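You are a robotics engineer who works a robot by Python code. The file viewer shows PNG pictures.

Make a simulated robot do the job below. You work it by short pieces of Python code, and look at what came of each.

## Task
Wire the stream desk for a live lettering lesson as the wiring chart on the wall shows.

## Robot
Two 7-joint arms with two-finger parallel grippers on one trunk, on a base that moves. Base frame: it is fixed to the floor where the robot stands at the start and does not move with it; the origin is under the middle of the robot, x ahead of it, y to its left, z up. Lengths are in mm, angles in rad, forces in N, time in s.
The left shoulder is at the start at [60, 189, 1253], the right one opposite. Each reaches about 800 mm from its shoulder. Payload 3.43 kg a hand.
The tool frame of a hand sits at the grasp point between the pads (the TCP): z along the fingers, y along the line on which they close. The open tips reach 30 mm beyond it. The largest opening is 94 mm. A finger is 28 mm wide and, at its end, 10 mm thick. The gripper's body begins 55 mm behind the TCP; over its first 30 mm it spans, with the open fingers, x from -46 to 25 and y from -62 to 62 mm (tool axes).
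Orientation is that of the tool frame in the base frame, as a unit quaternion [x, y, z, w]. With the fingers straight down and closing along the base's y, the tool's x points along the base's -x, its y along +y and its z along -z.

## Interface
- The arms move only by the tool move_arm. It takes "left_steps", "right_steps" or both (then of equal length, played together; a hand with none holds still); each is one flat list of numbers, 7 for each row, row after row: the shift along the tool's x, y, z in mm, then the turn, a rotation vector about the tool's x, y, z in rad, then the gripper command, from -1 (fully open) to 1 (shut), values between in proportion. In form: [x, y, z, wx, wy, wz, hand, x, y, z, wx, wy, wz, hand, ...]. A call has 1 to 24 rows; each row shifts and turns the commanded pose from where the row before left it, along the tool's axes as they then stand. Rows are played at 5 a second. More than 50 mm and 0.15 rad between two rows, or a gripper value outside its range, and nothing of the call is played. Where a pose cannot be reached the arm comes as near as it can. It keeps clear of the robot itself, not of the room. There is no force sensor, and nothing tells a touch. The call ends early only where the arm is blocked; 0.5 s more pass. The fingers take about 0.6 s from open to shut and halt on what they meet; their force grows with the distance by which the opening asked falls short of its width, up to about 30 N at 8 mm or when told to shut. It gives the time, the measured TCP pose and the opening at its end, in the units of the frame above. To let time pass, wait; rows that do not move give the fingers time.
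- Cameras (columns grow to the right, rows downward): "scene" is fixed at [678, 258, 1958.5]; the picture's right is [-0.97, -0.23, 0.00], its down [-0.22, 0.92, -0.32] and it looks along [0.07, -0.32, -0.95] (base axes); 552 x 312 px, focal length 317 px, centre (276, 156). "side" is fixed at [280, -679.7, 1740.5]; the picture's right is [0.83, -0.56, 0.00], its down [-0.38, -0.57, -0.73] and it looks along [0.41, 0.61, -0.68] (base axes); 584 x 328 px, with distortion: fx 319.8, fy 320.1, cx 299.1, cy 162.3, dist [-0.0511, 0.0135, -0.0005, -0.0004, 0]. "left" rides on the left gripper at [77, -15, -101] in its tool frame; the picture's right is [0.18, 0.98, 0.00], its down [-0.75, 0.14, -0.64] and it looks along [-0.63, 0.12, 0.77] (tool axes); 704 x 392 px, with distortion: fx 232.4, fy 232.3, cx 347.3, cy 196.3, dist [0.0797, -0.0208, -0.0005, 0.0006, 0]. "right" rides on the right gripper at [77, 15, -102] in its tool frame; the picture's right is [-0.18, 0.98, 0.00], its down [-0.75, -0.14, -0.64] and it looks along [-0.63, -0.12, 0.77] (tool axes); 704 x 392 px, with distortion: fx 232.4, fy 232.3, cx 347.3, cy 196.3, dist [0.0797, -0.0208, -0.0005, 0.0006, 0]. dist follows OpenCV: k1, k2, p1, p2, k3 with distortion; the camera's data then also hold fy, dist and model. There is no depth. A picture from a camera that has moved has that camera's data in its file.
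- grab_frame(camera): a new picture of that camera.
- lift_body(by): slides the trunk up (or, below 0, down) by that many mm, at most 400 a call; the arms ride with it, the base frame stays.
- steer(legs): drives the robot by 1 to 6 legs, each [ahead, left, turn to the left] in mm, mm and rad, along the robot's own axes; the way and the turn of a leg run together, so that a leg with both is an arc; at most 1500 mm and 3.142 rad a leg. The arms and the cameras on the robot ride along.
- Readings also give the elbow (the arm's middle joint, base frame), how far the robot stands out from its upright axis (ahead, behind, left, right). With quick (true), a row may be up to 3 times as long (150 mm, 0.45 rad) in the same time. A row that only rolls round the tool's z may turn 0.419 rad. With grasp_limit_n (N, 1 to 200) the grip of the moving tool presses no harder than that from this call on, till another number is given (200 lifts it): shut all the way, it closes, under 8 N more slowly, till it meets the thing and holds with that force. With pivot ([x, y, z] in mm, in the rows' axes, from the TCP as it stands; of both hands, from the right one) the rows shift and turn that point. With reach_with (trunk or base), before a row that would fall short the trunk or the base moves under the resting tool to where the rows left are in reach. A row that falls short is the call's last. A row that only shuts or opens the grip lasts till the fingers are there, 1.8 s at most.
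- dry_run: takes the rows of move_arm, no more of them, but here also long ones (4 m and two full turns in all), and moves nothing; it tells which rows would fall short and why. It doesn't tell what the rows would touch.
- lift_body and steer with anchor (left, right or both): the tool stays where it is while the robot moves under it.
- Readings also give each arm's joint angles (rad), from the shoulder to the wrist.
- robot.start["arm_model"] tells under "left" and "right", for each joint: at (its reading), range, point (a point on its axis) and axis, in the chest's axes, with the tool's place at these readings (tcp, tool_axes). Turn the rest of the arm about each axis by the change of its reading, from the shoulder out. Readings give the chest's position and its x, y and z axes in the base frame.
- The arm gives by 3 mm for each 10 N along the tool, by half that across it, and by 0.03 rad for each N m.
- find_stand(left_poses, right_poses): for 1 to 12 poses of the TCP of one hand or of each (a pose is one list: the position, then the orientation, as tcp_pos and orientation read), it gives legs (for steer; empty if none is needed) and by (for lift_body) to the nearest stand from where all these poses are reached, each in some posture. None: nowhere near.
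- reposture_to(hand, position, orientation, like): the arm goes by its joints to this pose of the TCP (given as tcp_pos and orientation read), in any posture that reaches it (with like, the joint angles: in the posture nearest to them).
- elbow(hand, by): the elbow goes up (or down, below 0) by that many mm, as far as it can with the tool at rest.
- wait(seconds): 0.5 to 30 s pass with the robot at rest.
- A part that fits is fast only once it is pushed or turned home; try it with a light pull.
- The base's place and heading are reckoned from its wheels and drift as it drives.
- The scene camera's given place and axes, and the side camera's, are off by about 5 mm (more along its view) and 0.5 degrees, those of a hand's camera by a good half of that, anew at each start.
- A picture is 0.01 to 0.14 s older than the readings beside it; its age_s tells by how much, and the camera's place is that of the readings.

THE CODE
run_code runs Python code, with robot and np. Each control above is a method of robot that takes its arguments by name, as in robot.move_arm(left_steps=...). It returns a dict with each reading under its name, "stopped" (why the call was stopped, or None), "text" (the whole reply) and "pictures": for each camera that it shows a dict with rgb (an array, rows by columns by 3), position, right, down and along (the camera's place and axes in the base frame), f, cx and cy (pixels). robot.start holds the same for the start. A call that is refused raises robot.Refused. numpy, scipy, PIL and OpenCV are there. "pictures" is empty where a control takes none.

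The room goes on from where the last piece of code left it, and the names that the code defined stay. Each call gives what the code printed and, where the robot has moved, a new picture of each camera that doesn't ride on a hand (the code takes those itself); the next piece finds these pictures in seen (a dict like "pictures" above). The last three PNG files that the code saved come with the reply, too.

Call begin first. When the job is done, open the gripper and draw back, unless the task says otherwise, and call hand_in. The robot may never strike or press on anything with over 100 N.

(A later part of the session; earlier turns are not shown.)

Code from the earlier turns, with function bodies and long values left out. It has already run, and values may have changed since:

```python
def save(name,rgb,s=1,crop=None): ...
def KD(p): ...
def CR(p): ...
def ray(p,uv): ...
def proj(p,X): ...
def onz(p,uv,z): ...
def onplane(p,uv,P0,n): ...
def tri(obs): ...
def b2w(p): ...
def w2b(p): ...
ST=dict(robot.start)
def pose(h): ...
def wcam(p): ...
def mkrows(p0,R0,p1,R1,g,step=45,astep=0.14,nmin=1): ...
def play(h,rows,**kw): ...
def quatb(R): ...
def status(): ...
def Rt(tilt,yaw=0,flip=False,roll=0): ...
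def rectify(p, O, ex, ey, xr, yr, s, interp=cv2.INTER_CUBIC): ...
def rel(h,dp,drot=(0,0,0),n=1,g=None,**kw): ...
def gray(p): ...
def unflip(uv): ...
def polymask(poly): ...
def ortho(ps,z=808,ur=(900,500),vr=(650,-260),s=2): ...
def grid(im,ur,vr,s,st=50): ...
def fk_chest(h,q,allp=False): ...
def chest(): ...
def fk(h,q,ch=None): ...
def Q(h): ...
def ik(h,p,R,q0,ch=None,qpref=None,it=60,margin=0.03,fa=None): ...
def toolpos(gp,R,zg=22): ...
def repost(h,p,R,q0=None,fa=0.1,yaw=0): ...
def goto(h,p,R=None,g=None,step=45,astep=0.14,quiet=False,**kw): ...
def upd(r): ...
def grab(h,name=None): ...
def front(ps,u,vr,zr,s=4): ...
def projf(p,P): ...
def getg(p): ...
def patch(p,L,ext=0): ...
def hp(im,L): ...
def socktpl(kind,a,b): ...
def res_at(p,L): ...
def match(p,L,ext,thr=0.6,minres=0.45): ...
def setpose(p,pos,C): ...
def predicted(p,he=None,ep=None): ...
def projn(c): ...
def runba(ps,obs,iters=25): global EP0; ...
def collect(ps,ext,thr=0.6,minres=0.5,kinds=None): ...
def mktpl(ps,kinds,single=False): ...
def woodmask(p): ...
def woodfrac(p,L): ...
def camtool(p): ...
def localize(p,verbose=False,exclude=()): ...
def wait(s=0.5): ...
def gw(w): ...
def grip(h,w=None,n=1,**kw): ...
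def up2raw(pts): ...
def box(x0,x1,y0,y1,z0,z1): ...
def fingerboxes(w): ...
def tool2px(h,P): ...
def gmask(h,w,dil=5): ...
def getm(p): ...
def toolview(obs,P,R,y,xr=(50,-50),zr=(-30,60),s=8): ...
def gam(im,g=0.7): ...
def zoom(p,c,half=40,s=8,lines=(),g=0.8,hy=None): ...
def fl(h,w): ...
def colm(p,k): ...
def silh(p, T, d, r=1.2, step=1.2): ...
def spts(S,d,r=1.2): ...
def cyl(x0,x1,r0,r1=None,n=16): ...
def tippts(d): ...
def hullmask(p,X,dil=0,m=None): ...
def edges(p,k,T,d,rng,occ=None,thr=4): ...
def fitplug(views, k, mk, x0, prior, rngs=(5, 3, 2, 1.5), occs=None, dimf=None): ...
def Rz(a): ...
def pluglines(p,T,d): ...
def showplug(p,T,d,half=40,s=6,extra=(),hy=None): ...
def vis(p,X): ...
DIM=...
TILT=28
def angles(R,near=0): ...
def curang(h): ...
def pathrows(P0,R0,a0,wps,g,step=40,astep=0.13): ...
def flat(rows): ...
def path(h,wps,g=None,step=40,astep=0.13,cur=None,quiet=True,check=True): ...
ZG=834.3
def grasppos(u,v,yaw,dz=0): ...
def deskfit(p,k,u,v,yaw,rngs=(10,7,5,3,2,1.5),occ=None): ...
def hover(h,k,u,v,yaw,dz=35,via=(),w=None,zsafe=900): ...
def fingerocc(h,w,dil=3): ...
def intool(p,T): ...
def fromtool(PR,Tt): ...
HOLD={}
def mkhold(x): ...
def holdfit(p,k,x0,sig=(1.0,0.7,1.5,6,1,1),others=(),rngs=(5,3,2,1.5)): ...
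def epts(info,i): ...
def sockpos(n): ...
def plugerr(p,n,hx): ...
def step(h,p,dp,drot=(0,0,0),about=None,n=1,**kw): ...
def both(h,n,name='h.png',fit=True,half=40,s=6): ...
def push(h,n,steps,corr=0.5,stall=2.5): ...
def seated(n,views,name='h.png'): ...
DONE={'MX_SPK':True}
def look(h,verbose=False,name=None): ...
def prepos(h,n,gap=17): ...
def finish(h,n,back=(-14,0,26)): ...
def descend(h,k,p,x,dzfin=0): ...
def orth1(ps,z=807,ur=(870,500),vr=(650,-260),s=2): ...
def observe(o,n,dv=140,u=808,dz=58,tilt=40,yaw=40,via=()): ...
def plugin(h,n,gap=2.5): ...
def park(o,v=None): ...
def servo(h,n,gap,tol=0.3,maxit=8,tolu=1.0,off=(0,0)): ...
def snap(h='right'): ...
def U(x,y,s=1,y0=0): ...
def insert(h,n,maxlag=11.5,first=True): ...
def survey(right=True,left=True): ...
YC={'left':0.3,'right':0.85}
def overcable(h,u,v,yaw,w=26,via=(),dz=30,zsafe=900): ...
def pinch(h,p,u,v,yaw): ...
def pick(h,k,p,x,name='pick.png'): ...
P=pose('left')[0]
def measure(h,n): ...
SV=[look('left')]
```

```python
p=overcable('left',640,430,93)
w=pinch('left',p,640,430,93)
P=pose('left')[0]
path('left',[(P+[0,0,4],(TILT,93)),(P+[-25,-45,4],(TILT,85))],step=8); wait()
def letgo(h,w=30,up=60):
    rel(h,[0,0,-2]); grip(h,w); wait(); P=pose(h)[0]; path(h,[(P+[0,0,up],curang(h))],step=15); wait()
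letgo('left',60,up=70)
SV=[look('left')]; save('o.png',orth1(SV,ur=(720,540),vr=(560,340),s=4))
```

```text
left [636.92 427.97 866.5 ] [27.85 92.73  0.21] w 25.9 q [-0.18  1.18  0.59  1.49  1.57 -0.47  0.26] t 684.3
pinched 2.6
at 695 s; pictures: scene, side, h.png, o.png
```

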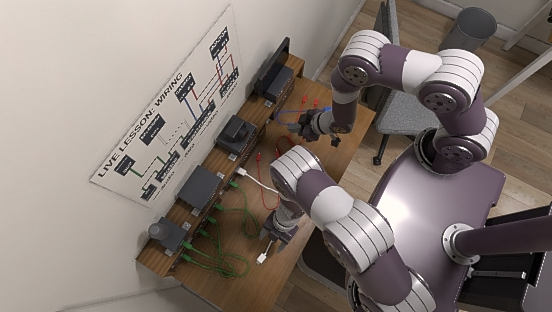

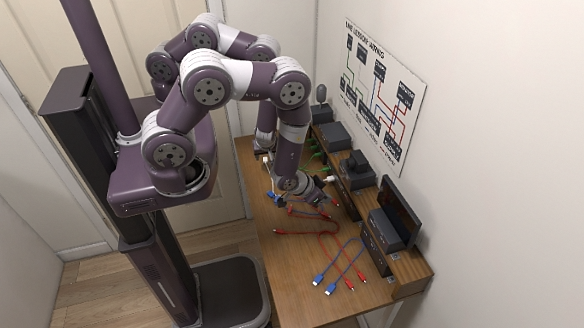

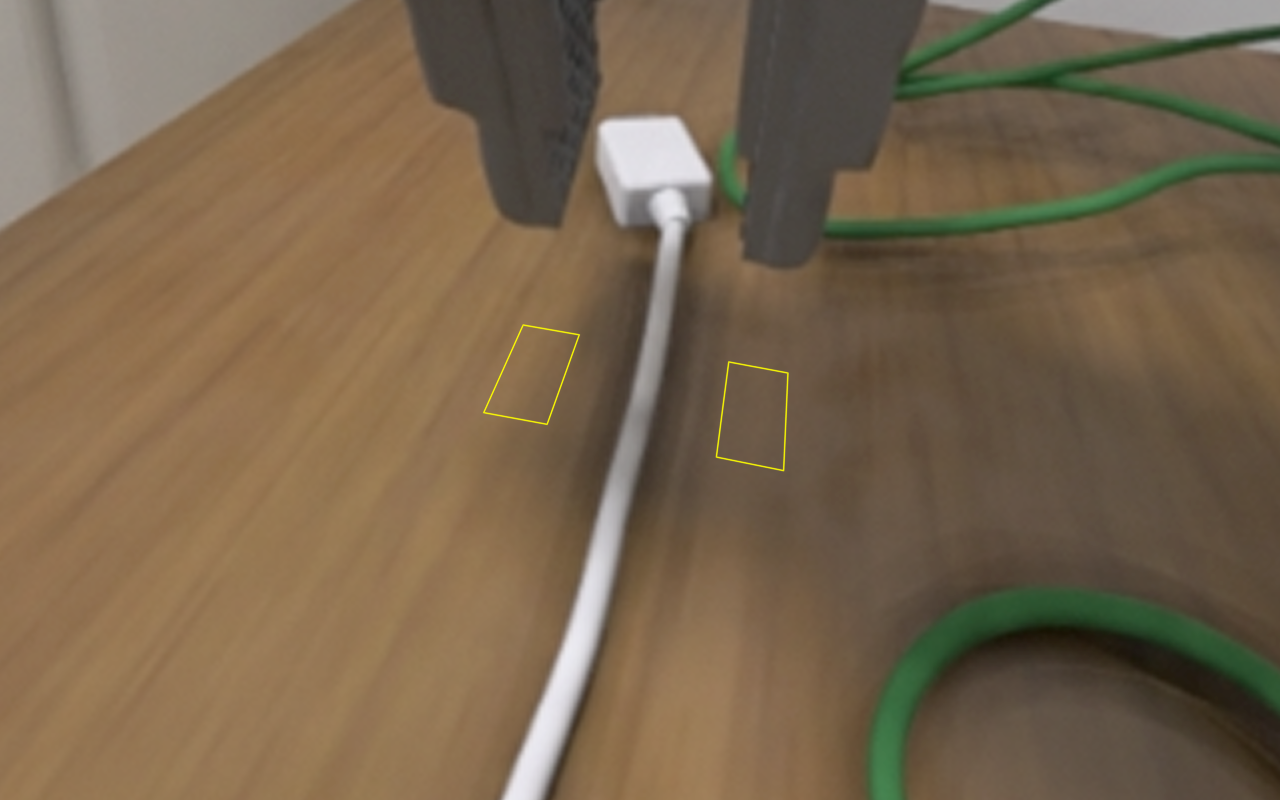

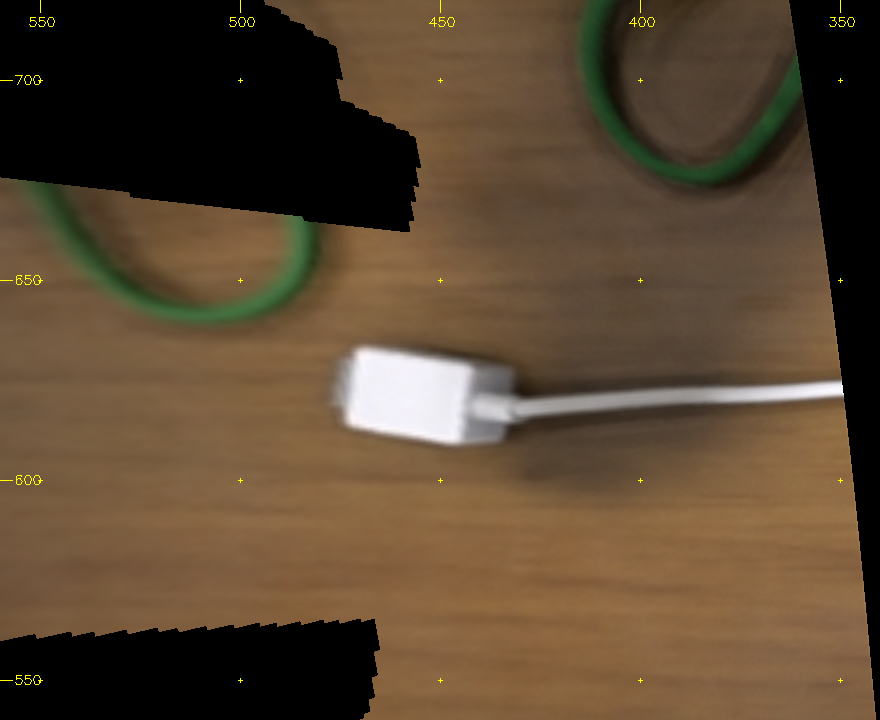

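```python
p,x=hover('left','u',623,465,80,w=34)
pick('left','u',p,x)
P=pose('left')[0]
path('left',[(P+[0,0,60],(TILT,80)),([690,420,960],(TILT,45)),([760,370,965],(TILT,5)),(prepos('left','REC'),(TILT,0))],step=15,astep=0.1,quiet=False)
observe('right','REC',dz=50,u=805)
a,b=measure('left','REC')
```

```text
left [618.55 439.06 871.4 ] [27.8  80.08  0.2 ] w 34.1 q [-0.16  1.05  0.81  1.49  1.17 -0.53  0.44] t 696.4
desk fit [623.17 463.16  80.09 808.73] [77] 0.1 [0.07 0.16 0.25 0.14]
desk fit [622.98 462.66  79.95 808.71] [70] 0.13 [0.08 0.23 0.26 0.13]
to go (along, left, up) [-0.6  -0.44 -4.33]
reading vs touch -0.5
desk fit [623.73 463.47  80.11 808.79] [68] 0.12 [0.08 0.24 0.25 0.14]
left over [ 1.54 -0.13  1.  ] yaw -0.2
closed 18.7 hold [ 30.47   0.3  -24.9    0.     0.     0.  ]
left [795.4  368.37 951.2 ] [27.95  0.15  0.07] w 18.7 q [-0.06  0.84  0.73  1.44  0.08 -0.36 -0.03] t 705.7
right [805.59 229.96 979.2 ] [39.82 40.06 -0.23] w 0.1 q [-0.37  0.92  0.62  1.4  -0.43 -0.5   0.13] t 707.6
hold fit [ 31.9    0.26 -25.42   0.3    0.03   0.08] [12, 13] 0.08 [0.31 0.25 0.23 0.8  0.47 0.44]
tip err (array([-16.22,   3.23,  -2.61]), array([ 0.25, -0.33, -0.13])) loc 18 16
18 [0.05 0.06 0.07] [0.08 0.06 0.06]
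at 708 s; pictures: scene, side, pick.png, h.png, r.png
```

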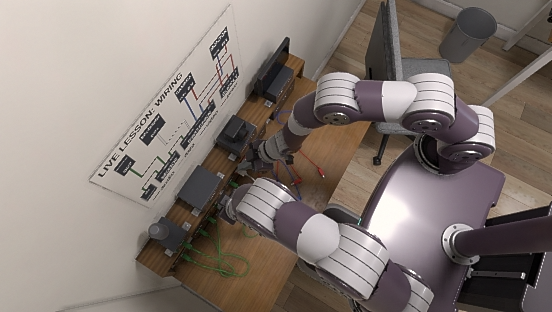

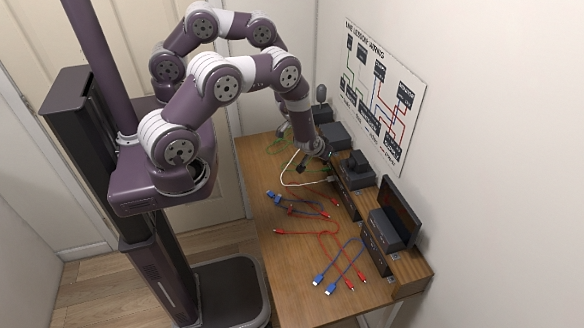

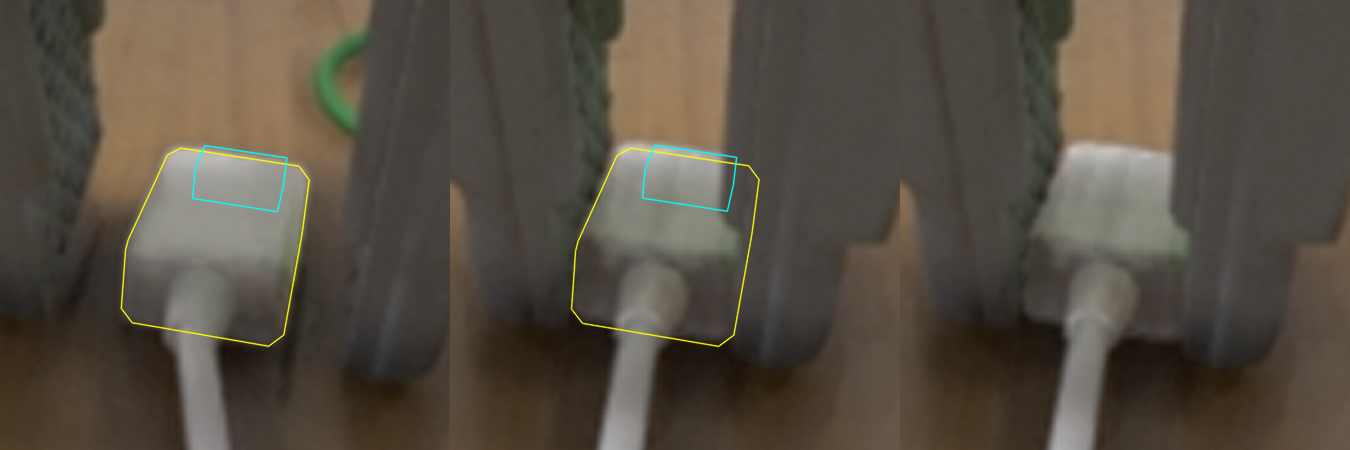

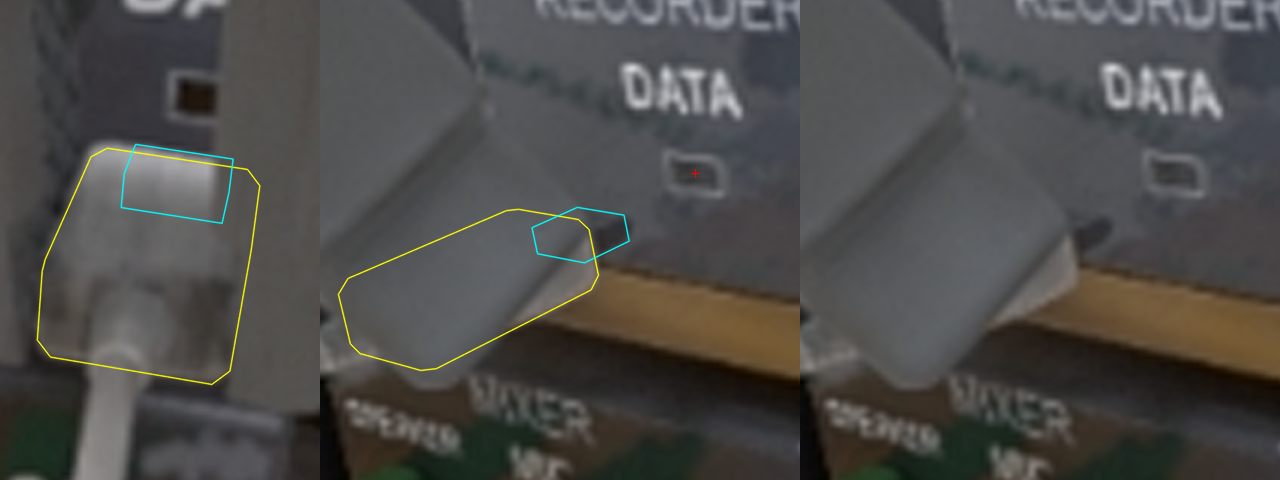

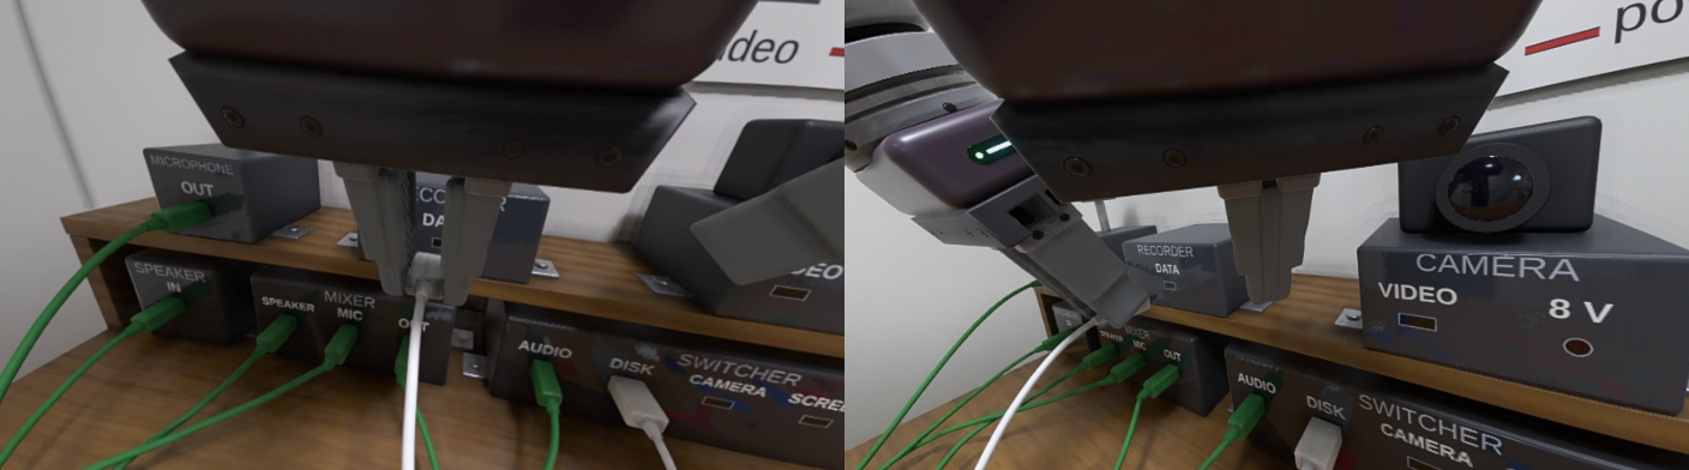

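```python
plugin('left','REC')
```

```text
servo 5 [-3.    0.13 -0.01] rot [ 0.18 -0.33 -0.17] loc 15 sd [0.05 0.06 0.06]
 push lag 0.8 tip [-1.26 -0.19 -0.1 ] rot [ 0.17 -0.3  -0.16] loc 15 w 18.7
 push lag 1.7 tip [ 0.27 -0.31 -0.11] rot [ 0.16 -0.16 -0.17] loc 15 w 18.7
 push lag 3.4 tip [ 1.1  -0.23 -0.1 ] rot [ 0.15 -0.03 -0.26] loc 15 w 18.7
 push lag 4.8 tip [ 2.21 -0.04 -0.13] rot [ 0.15  0.08 -0.18] loc 16 w 18.7
 push lag 6.2 tip [ 3.32  0.06 -0.15] rot [-0.08  0.31 -0.34] loc 16 w 18.7
 push lag 4.7 tip [ 7.27  0.09 -0.15] rot [-0.06  0.34 -0.29] loc 14 w 18.7
 push lag 5.9 tip [ 7.58  0.08 -0.18] rot [-0.04  0.31 -0.23] loc 14 w 18.7
 push lag 7.4 tip [ 7.61  0.11 -0.2 ] rot [-0.07  0.42 -0.28] loc 14 w 18.7
 push lag 8.9 tip [ 7.62  0.1  -0.22] rot [-0.06  0.54 -0.24] loc 14 w 18.7
home True
pull [ 7.6   0.09 -0.09] [ 0.02 -0.43  0.  ] moved -0.02
open (array([ 7.82, -0.04,  0.74]), array([-0.04, -0.26, -0.15]))
REC shoulder offset [-0.55 -0.    0.25] rot [-0.22 -0.55 -1.15] [64, 52] 0.17 [0.14 0.09 0.13]
at 727 s; pictures: scene, side, h.png
```

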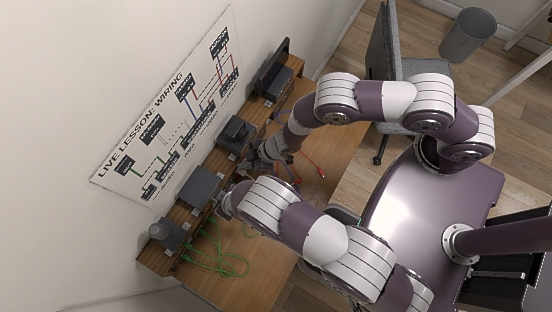

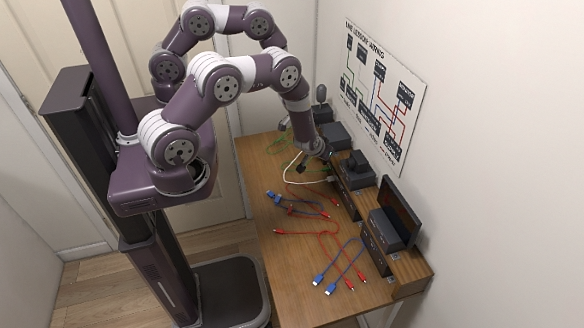

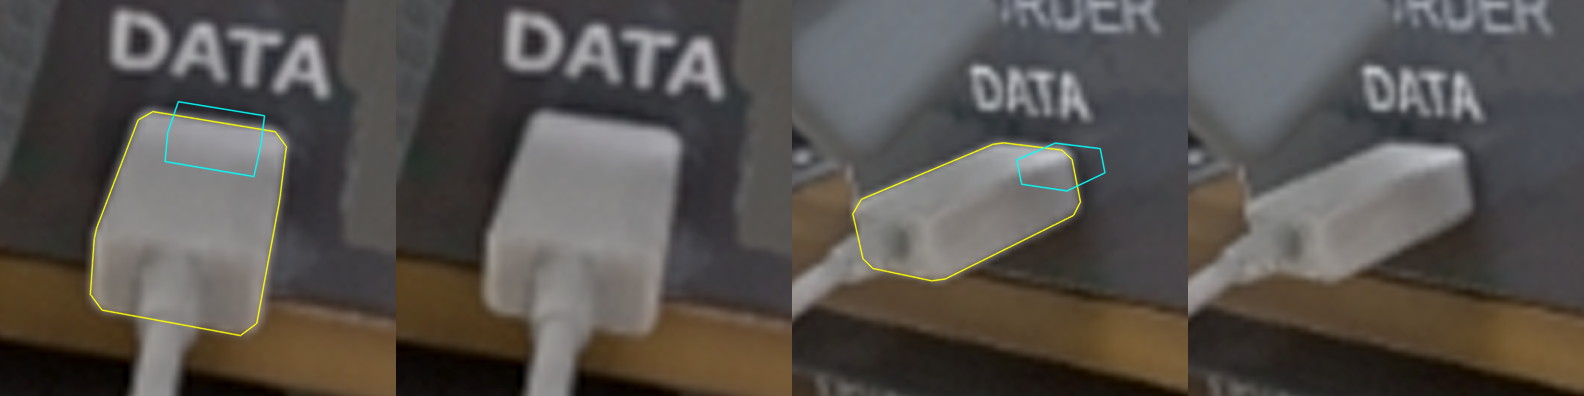

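```python
P=pose('right')[0]; path('right',[(P+[-40,-30,40],(40,40)),([640,60,990],(TILT,60))],g=-1.)
P=pose('left')[0]; path('left',[(P+[-40,0,50],(TILT,0)),([620,400,1000],(TILT,-70))],g=-1.)
def survey(poses=None):
    ps=[]
    for P,a_ in poses or [([620,80,970],(TILT,70)),([590,130,970],(TILT,0)),([590,20,970],(TILT,0)),([590,-110,970],(TILT,0)),([660,-130,970],(TILT,70))]:
        path('right',[(P,a_)],g=-1.); wait(); ps.append(look('right'))
    ps.append(look('left')); return ps
SV=survey(); save('o.png',orth1(SV,vr=(350,-260),s=3))
```

```text
at 744 s; pictures: scene, side, o.png
```

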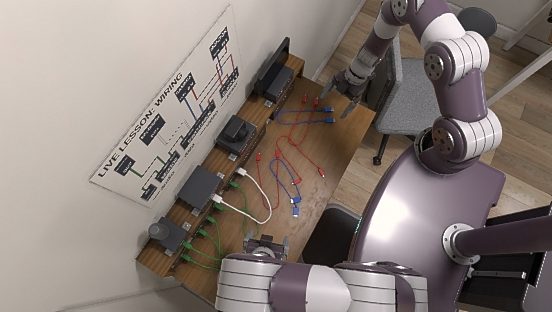

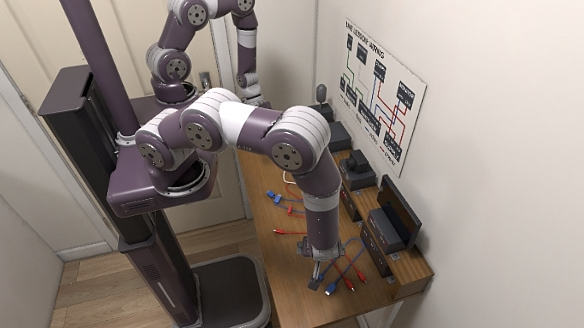

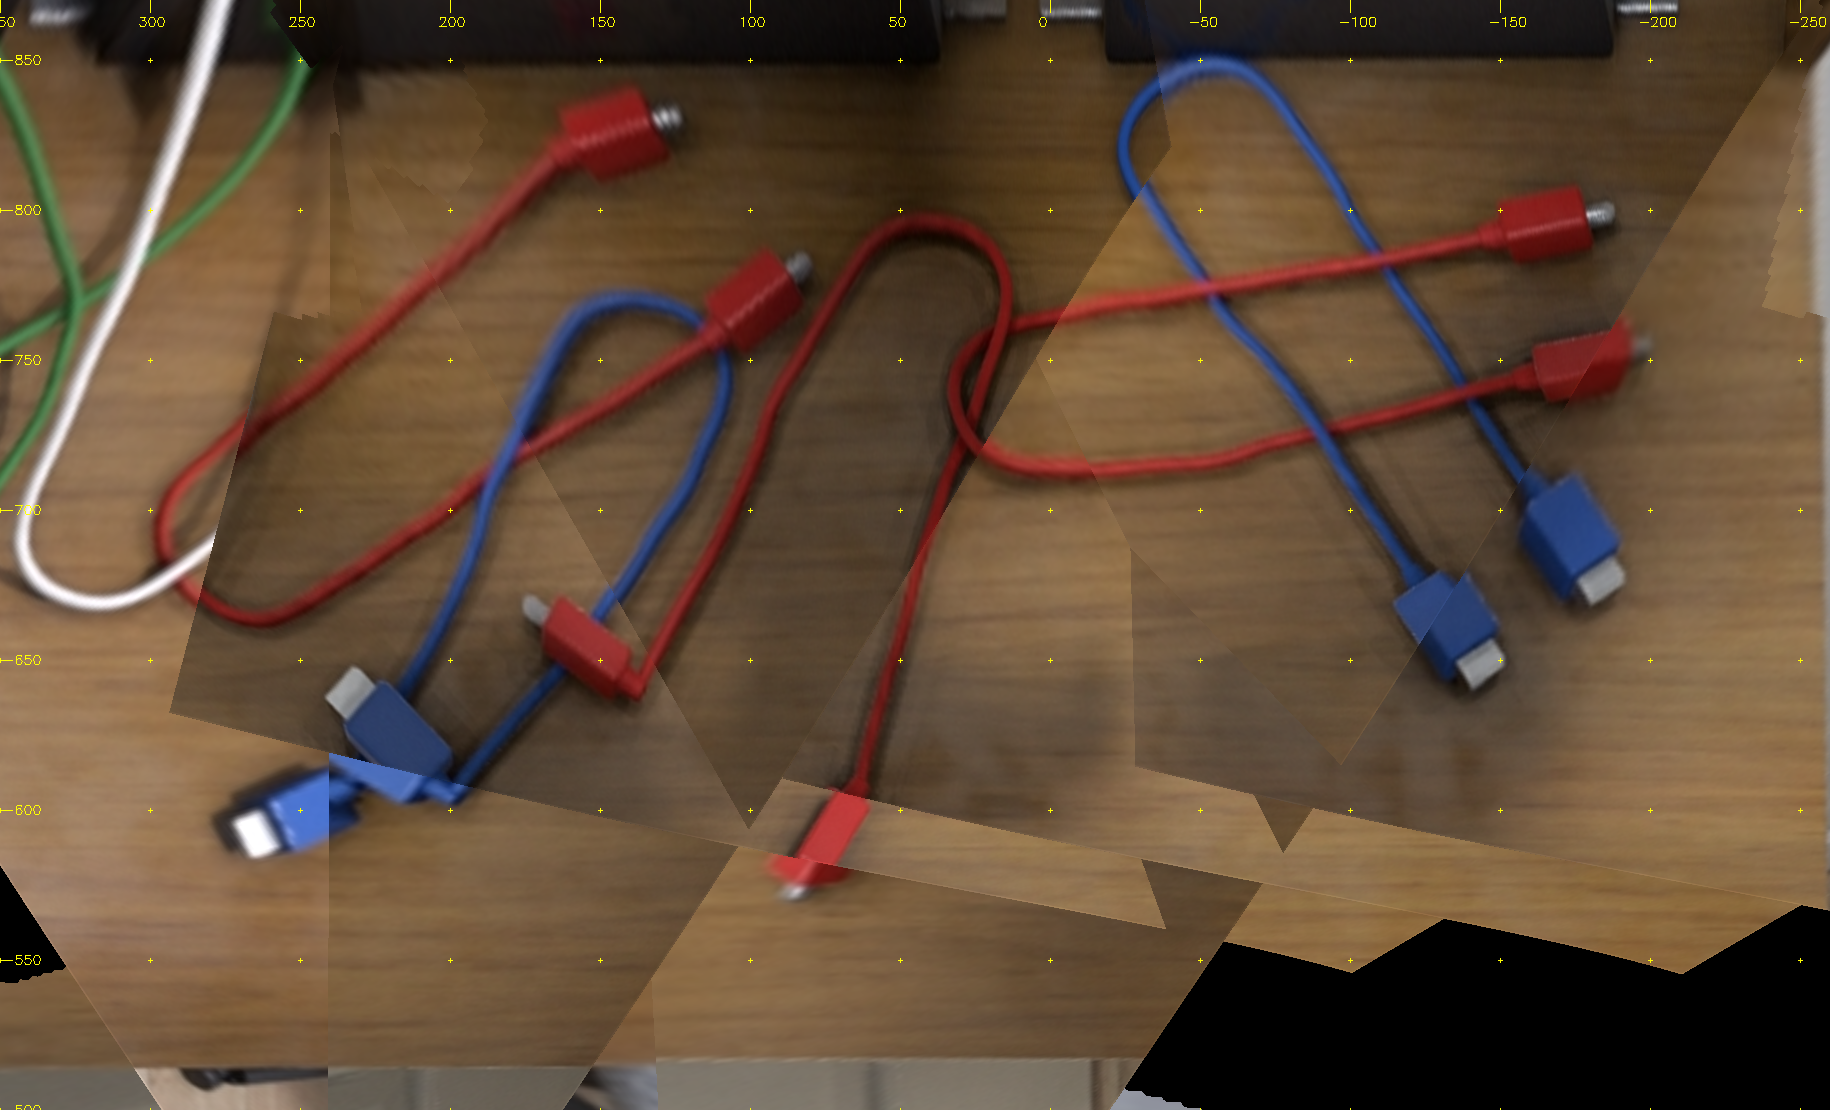

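```python
DIM['h']['tl']=9.
path('right',[([690,-40,960],(35,80))],g=-1.)
p,x=hover('left','h',597,266,120,w=32,via=[([640,380,980],(TILT,30)),([630,300,950],(TILT,110))])
```

```text
left [610.85 241.39 866.1 ] [ 28.46 120.03  -0.44] w 32.0 q [-0.64  1.39  0.23  1.39  2.8  -0.62 -0.08] t 753.4
desk fit [593.52 261.7  116.64 808.57] [80] 0.21 [0.15 0.19 0.37 0.14]
at 754 s; pictures: scene, side, h.png
```

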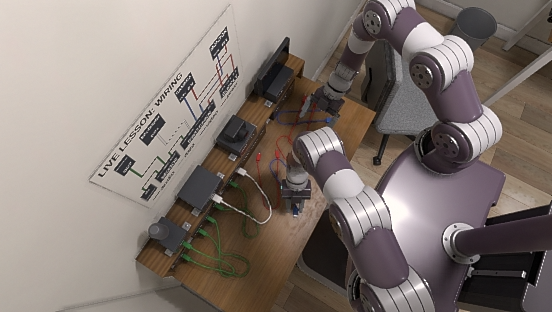

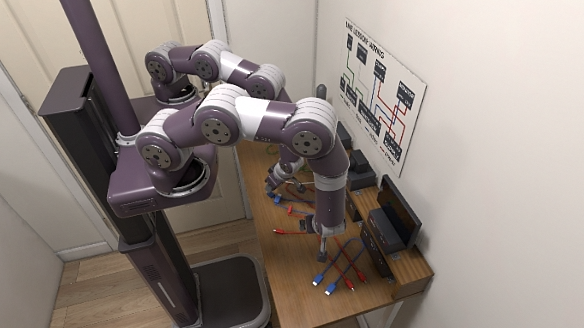

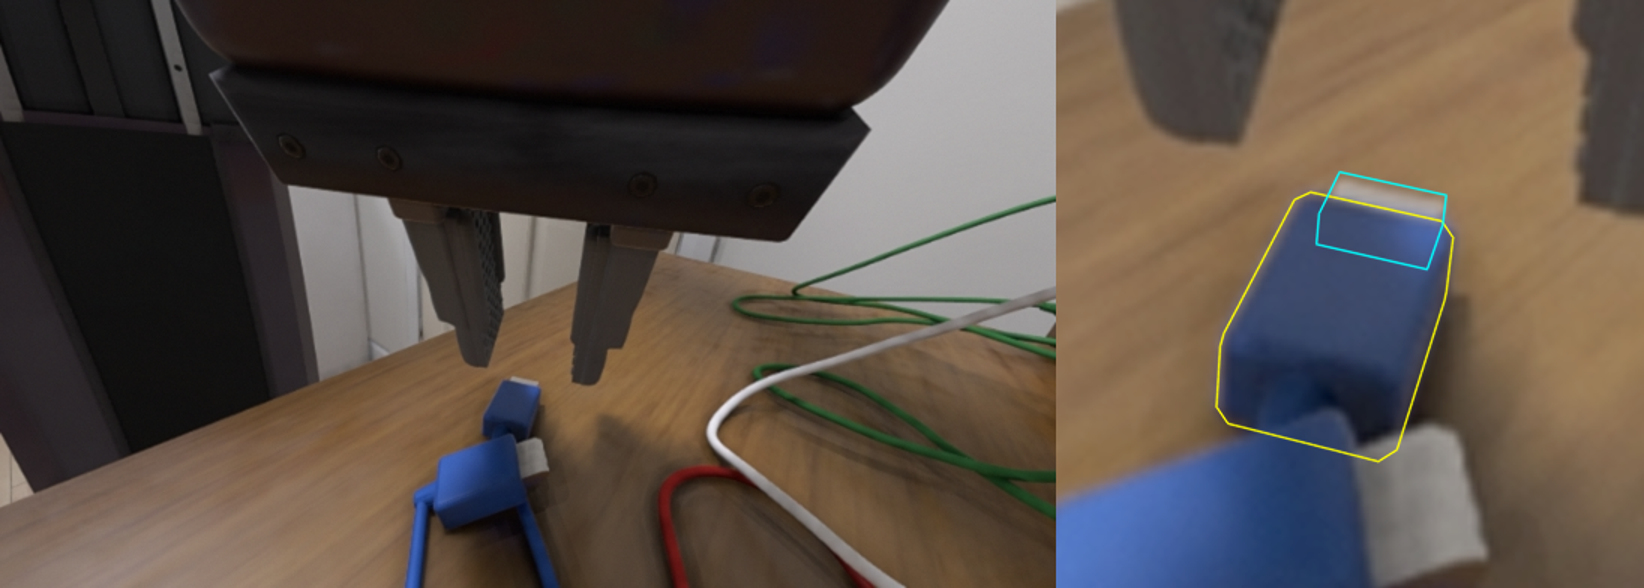

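```python
def pickblind(h,k,p,x,name='pick.png',touch=True,dz=0):
    path(h,[(grasppos(*x[:3],dz=6+dz),(TILT,x[2]))],cur=camtool(p),step=12); wait(); p1=look(h)
    path(h,[(grasppos(*x[:3],dz=(-2.5 if touch else dz)),(TILT,x[2]))],cur=camtool(p1),check=False,step=3); wait(); p1=look(h)
    T=(np.array([x[0],x[1],x[3]]),Rz(x[2])); print('left over',Rz(x[2]).T@(grasppos(*x[:3])-camtool(p1)[0]))
    im1=showplug(p1,T,DIM[k],45,5)
    if touch: rel(h,[0,0,1.6])
    for i in range(3):
        w=grip(h); wait()
        if not ST.get('stopped') and ST[h+'_grip_width']<DIM[k]['W']+0.8: break
        rel(h,[0,0,0.8])
    p2=look(h); tt=intool(p1,T); x0=np.r_[Rt(TILT)@tt[0],0,0,0];x0[1]=YC[h]
    if touch:x0[2]=-25.
    HOLD[h]=x0; T2=fromtool(camtool(p2),mkhold(x0)); print('closed',ST[h+'_grip_width'],'hold',x0)
    if name: save(name,np.hstack([im1,showplug(p2,T2,DIM[k],45,5),zoom(p2,projf(p2,(T2[0]-T2[1][:,0]*10)[None])[0],45,5)]))
    if not -1.9<ST[h+'_grip_width']-DIM[k]['W']<0.8: raise RuntimeError('odd width')
pickblind('left','h',p,x)
P=pose('left')[0]; ims=[]
for P1,a_ in [(P+[0,0,60],(TILT,112)),([650,215,970],(TILT,90)),([690,185,1060],(35,60))]:
    path('left',[(P1,a_)],step=10,quiet=False); wait(); ims.append(snap('right'))
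save('r.png',np.vstack([im[130:350,130:590] for im in ims]),2.2)
```

```text
left over [0.76 0.63 1.58]
closed 18.8 hold [ 29.8   0.3 -25.    0.    0.    0. ]
left [607.21 235.88 892.6 ] [ 27.84 111.75   0.01] w 18.8 q [-0.69  1.28  0.27  1.49  2.72 -0.58 -0.09] t 760.2
left [647.84 211.54 970.4 ] [28.17 90.15 -0.28] w 18.8 q [-0.74  1.08  0.23  1.59  2.54 -0.67 -0.27] t 763.1
left [ 690.82  187.08 1059.5 ] [34.95 59.93  0.17] w 18.7 q [-0.82  0.89  0.2   1.69  2.25 -0.79 -0.5 ] t 766.2
at 767 s; pictures: scene, side, pick.png, r.png
```

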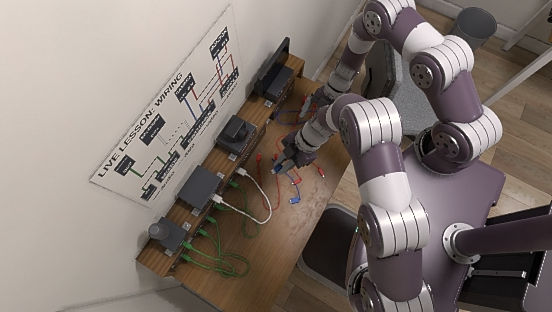

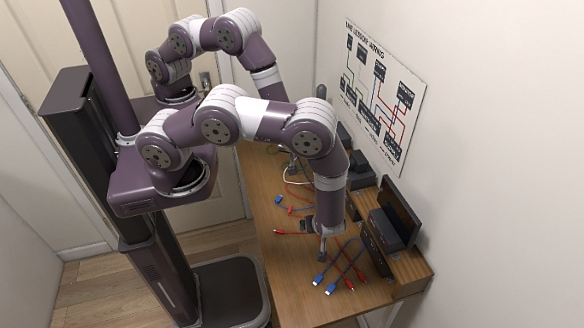

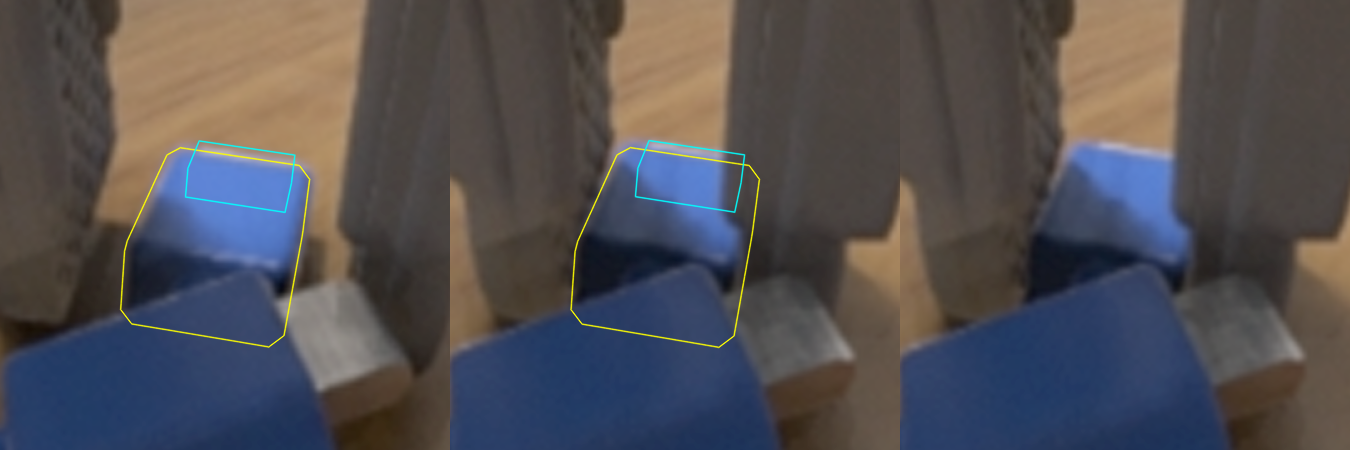

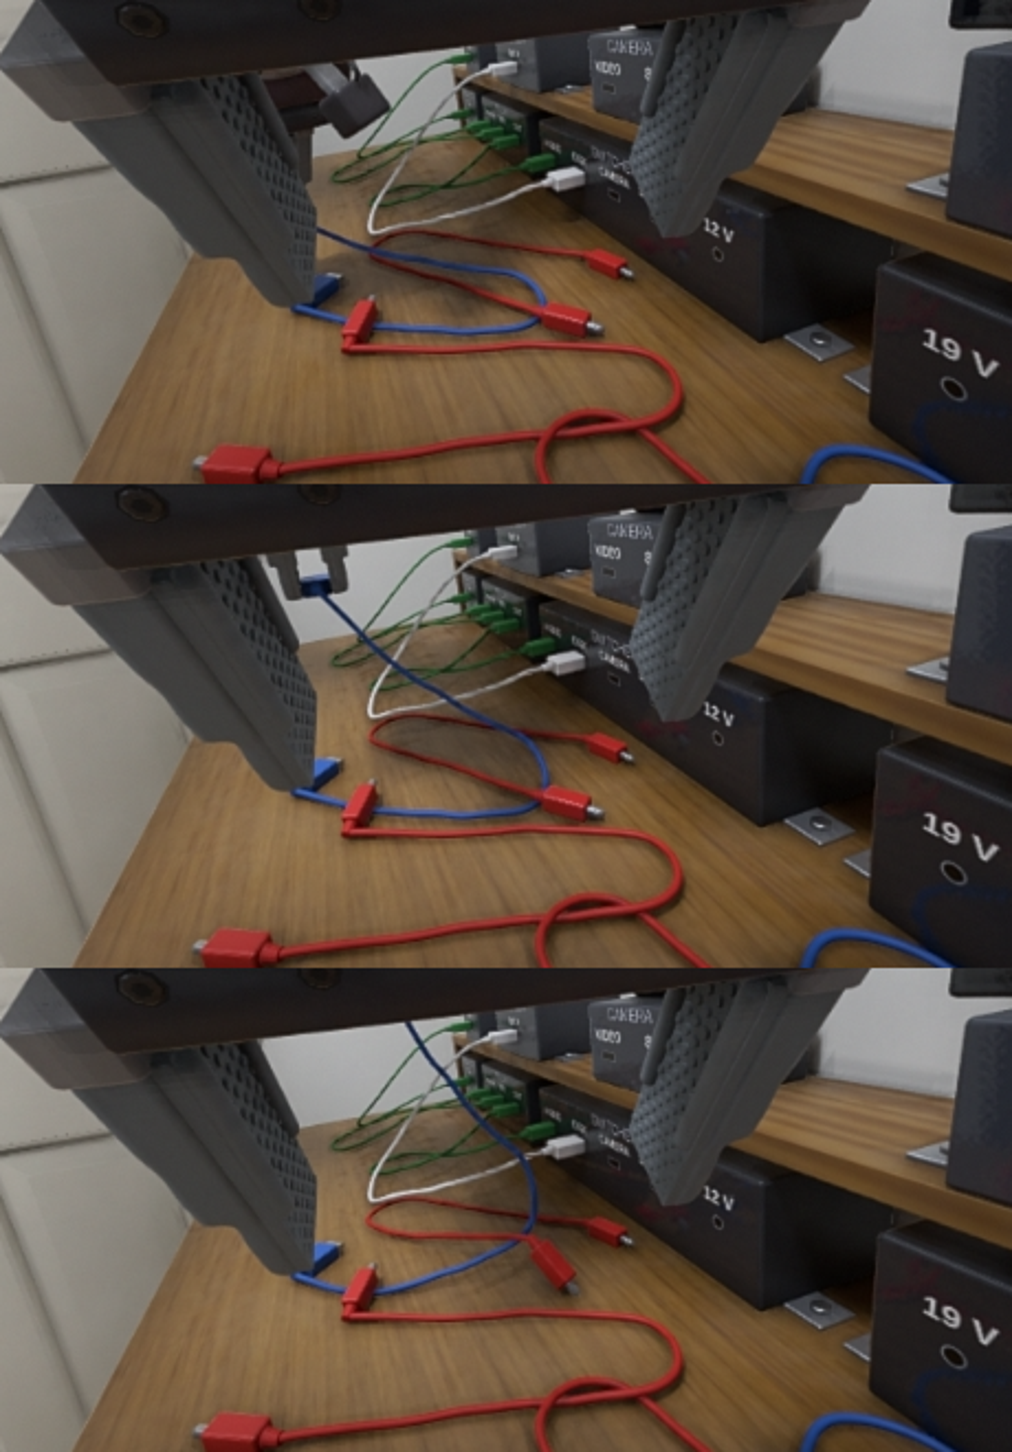

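```python
ims=[]
for P1,a_ in [([700,150,1130],(48,45)),([700,135,1200],(58,30)),([700,135,1260],(65,15))]:
    path('left',[(P1,a_)],step=8,astep=0.06,quiet=False); wait(1); ims.append(snap('right'))
save('r.png',np.vstack([im[130:350,130:590] for im in ims]),2.2)
```

```text
left [ 698.62  149.09 1129.8 ] [48.19 44.89  0.11] w 18.7 q [-0.96  0.81  0.17  1.7   2.08 -1.   -0.55] t 769.7
left [ 701.09  134.58 1199.4 ] [58.03 30.08  0.01] w 18.7 q [-1.04  0.64  0.19  1.84  1.83 -1.07 -0.54] t 773.0
left [ 701.7   133.61 1259.  ] [64.74 14.75 -0.02] w 18.7 q [-1.05  0.41  0.22  2.03  1.55 -1.06 -0.53] t 776.1
at 777 s; pictures: scene, side, r.png
```

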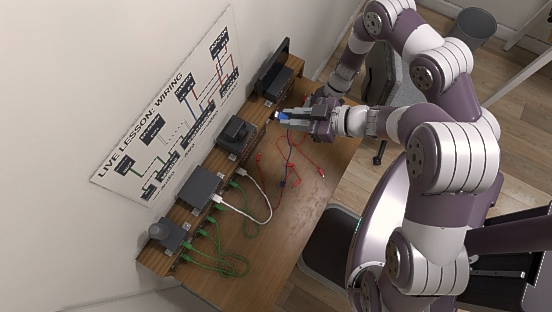

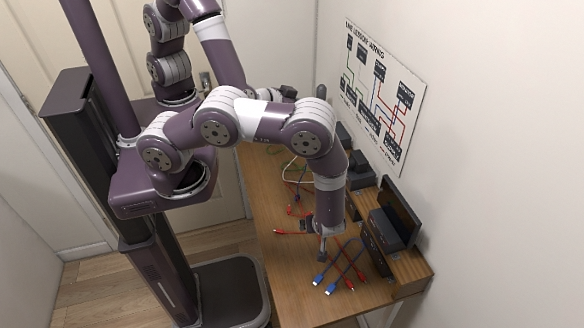

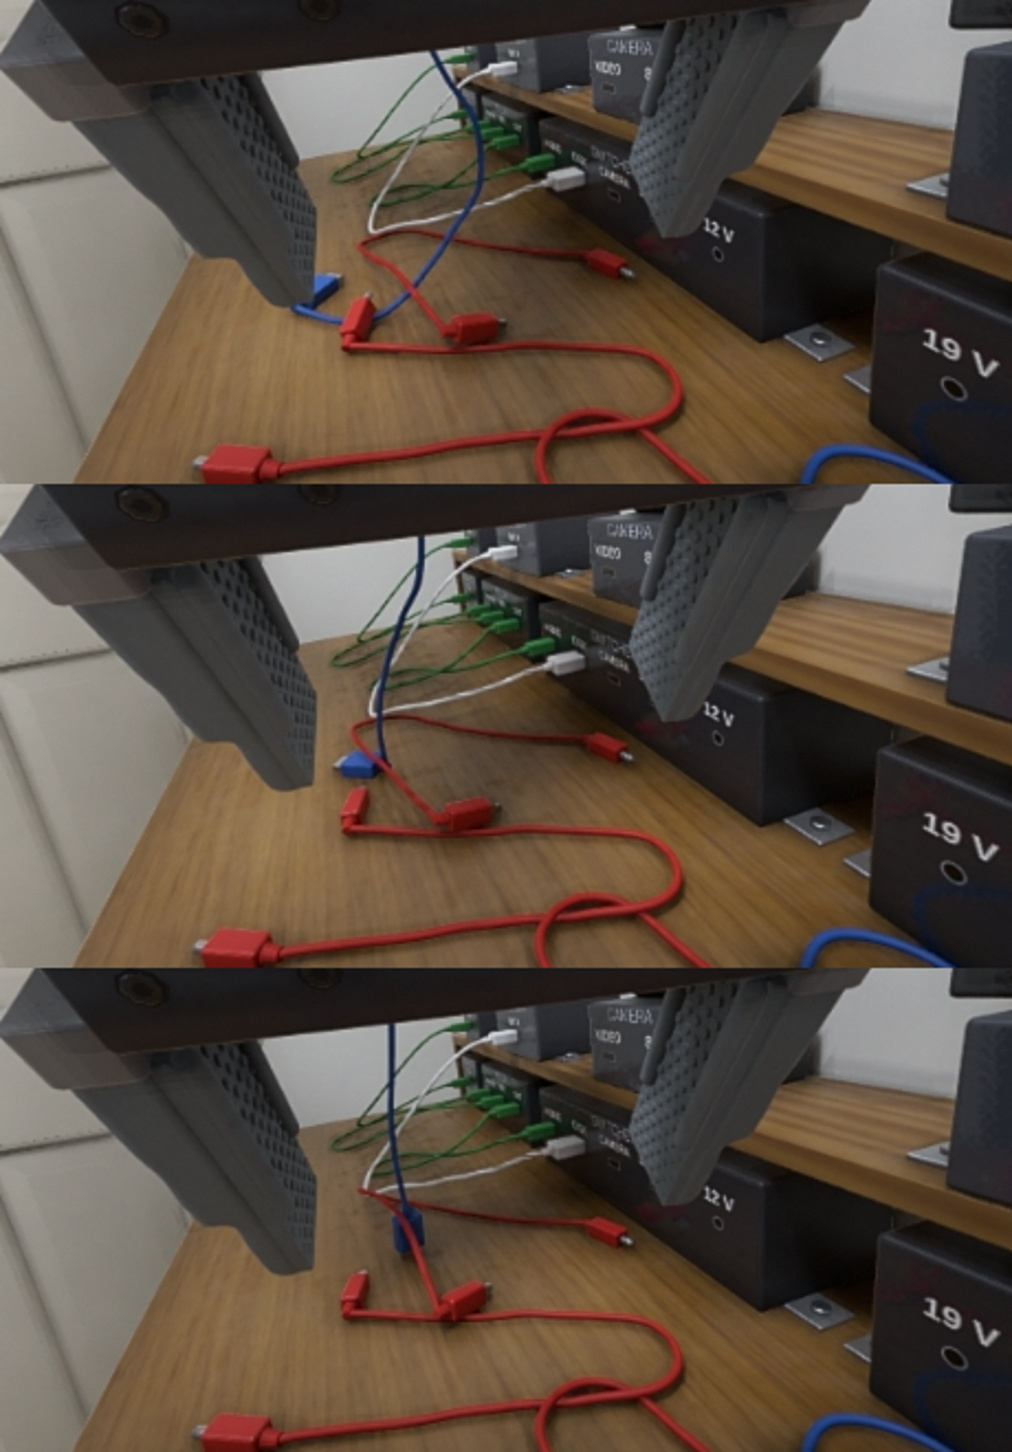

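```python
ims=[]
for P1,a_ in [([745,150,1265],(65,15)),([775,165,1290],(65,15))]:
    path('left',[(P1,a_)],step=10,astep=0.06,quiet=False); wait(1.5); ims.append(snap('right'))
save('r.png',np.vstack([im[130:350,130:590] for im in ims]),2.2)
```

```text
left [ 745.08  152.8  1266.2 ] [65.26 14.98 -0.29] w 18.7 q [-0.92  0.42  0.21  1.99  1.45 -1.   -0.56] t 778.5
left [ 775.34  165.65 1289.4 ] [65.09 15.26 -0.07] w 18.7 q [-0.84  0.4   0.17  1.96  1.45 -0.95 -0.67] t 781.7
at 783 s; pictures: scene, side, r.png
```

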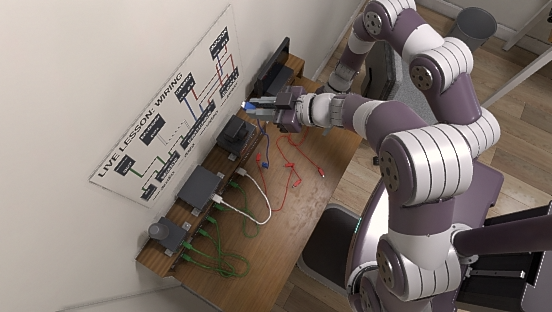

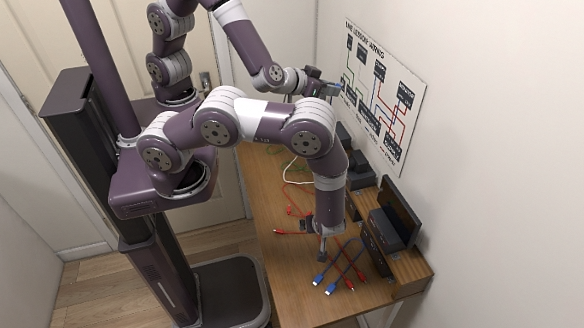

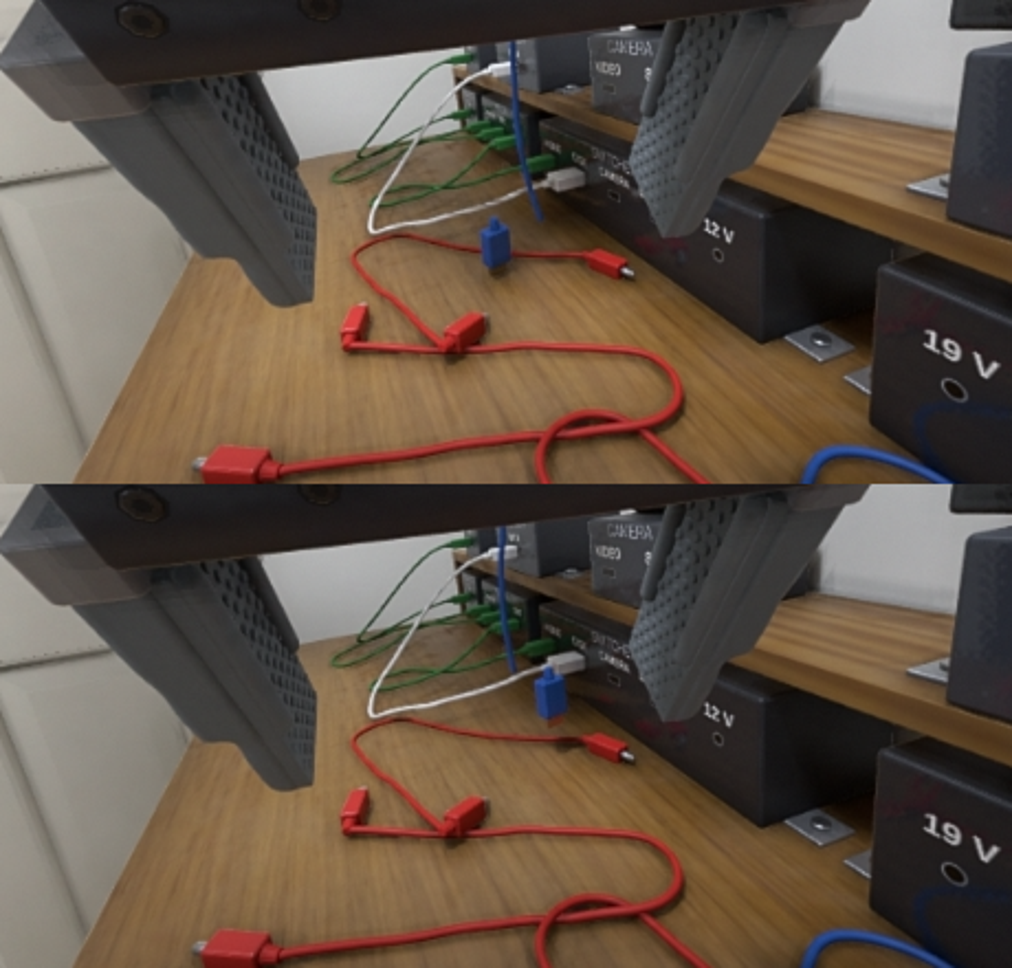

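```python
path('left',[([700,200,1330],(65,10)),([650,330,1330],(62,10)),([625,560,1320],(58,10)),([615,590,1300],(58,10))],step=14,astep=0.06,quiet=False)
path('right',[([640,150,930],(35,85)),([610,330,900],(38,92))],quiet=False); wait(6)
ims=[snap()]; wait(1.3); ims.append(snap())
save('r.png',np.vstack([im[130:350,130:590] for im in ims]),2.2)
```

```text
Traceback (most recent call last):
  File "code93", line 2, in <module>
    path('left',[([700,200,1330],(65,10)),([650,330,1330],(62,10)),([625,560,1320],(58,10)),([615,590,1300],(58,10))],step=14,astep=0.06,quiet=False)
    ~~~~^^^^^^^^^^^^^^^^^^^^^^^^^^^^^^^^^^^^^^^^^^^^^^^^^^^^^^^^^^^^^^^^^^^^^^^^^^^^^^^^^^^^^^^^^^^^^^^^^^^^^^^^^^^^^^^^^^^^^^^^^^^^^^^^^^^^^^^^^^^^^
  File "code29", line 28, in path
    if bad: raise RuntimeError('dry run: '+str(bad))
            ^^^^^^^^^^^^^^^^^^^^^^^^^^^^^^^^^^^^^^^^
RuntimeError: dry run: ['left hand would fall short: row 3, 4, 5, 6 (row 3: joint 2, 4 at its end (1 is at the shoulder); short by 19.0 mm and 0.0 rad; another posture of the arm reaches the last pose; with reach_with the robot looks for a place from which the rows are in reach)']
at 787 s; pictures: scene, side
```

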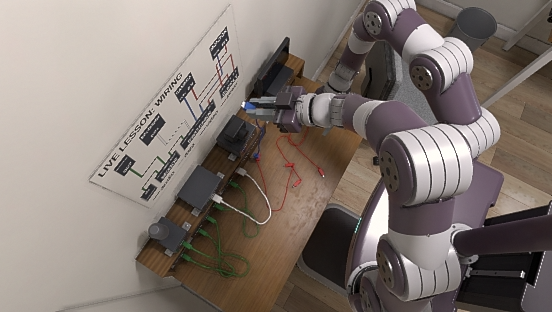

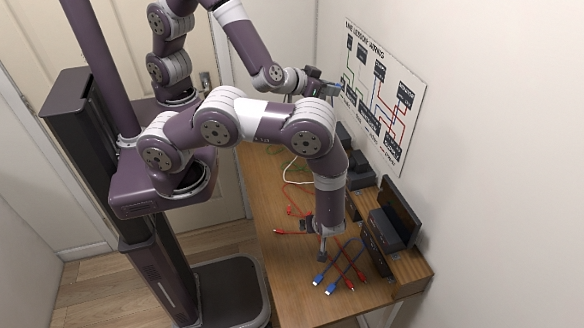

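```python
print(pose('left'),pose('right'))
print(curang('left'),curang('right'))
```

```text
(array([ 774.89,  165.4 , 1289.  ]), array([[-0.41, -0.27,  0.87],
       [-0.11,  0.96,  0.24],
       [-0.91, -0.  , -0.42]])) (array([688.66, -39.86, 961.2 ]), array([[-0.15, -0.98,  0.1 ],
       [-0.8 ,  0.18,  0.57],
       [-0.58,  0.  , -0.82]]))
(np.float64(64.99563944195395), np.float64(15.421139901157824), np.float64(-0.03440409854597032)) (np.float64(35.23531833277737), np.float64(79.71524056117065), np.float64(0.10344967807688518))
at 787 s; pictures: none, as the robot has not moved
```

```python
print(DIM, ZG, DONE.keys())
a=robot.grab_frame(camera='scene')['pictures']['scene']['rgb']; b=robot.grab_frame(camera='side')['pictures']['side']['rgb']
save('a.png',a,2.5); save('b.png',b,2.5); save('c.png',snap('right'),2)
```

```text
{'a': {'L': 27.4, 'W': 12.3, 'H': 11.3, 'tl': 14, 'tr': 1.75}, 'p': {'L': 27.4, 'W': 12.3, 'H': 11.3, 'tl': 9, 'tr': 2.75}, 'u': {'L': 27.4, 'W': 19.6, 'H': 11.3, 'tl': 8.0, 'tw': 12, 'th': 4.5}, 'h': {'L': 27.4, 'W': 19.6, 'H': 11.3, 'tl': 9.0, 'tw': 14, 'th': 4.5}} 834.3 dict_keys(['MX_SPK', 'SPK_IN', 'MX_MIC', 'MIC_OUT', 'SW_DISK', 'SW_AUD', 'MX_OUT', 'REC'])
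at 788 s; pictures: a.png, b.png, c.png
```

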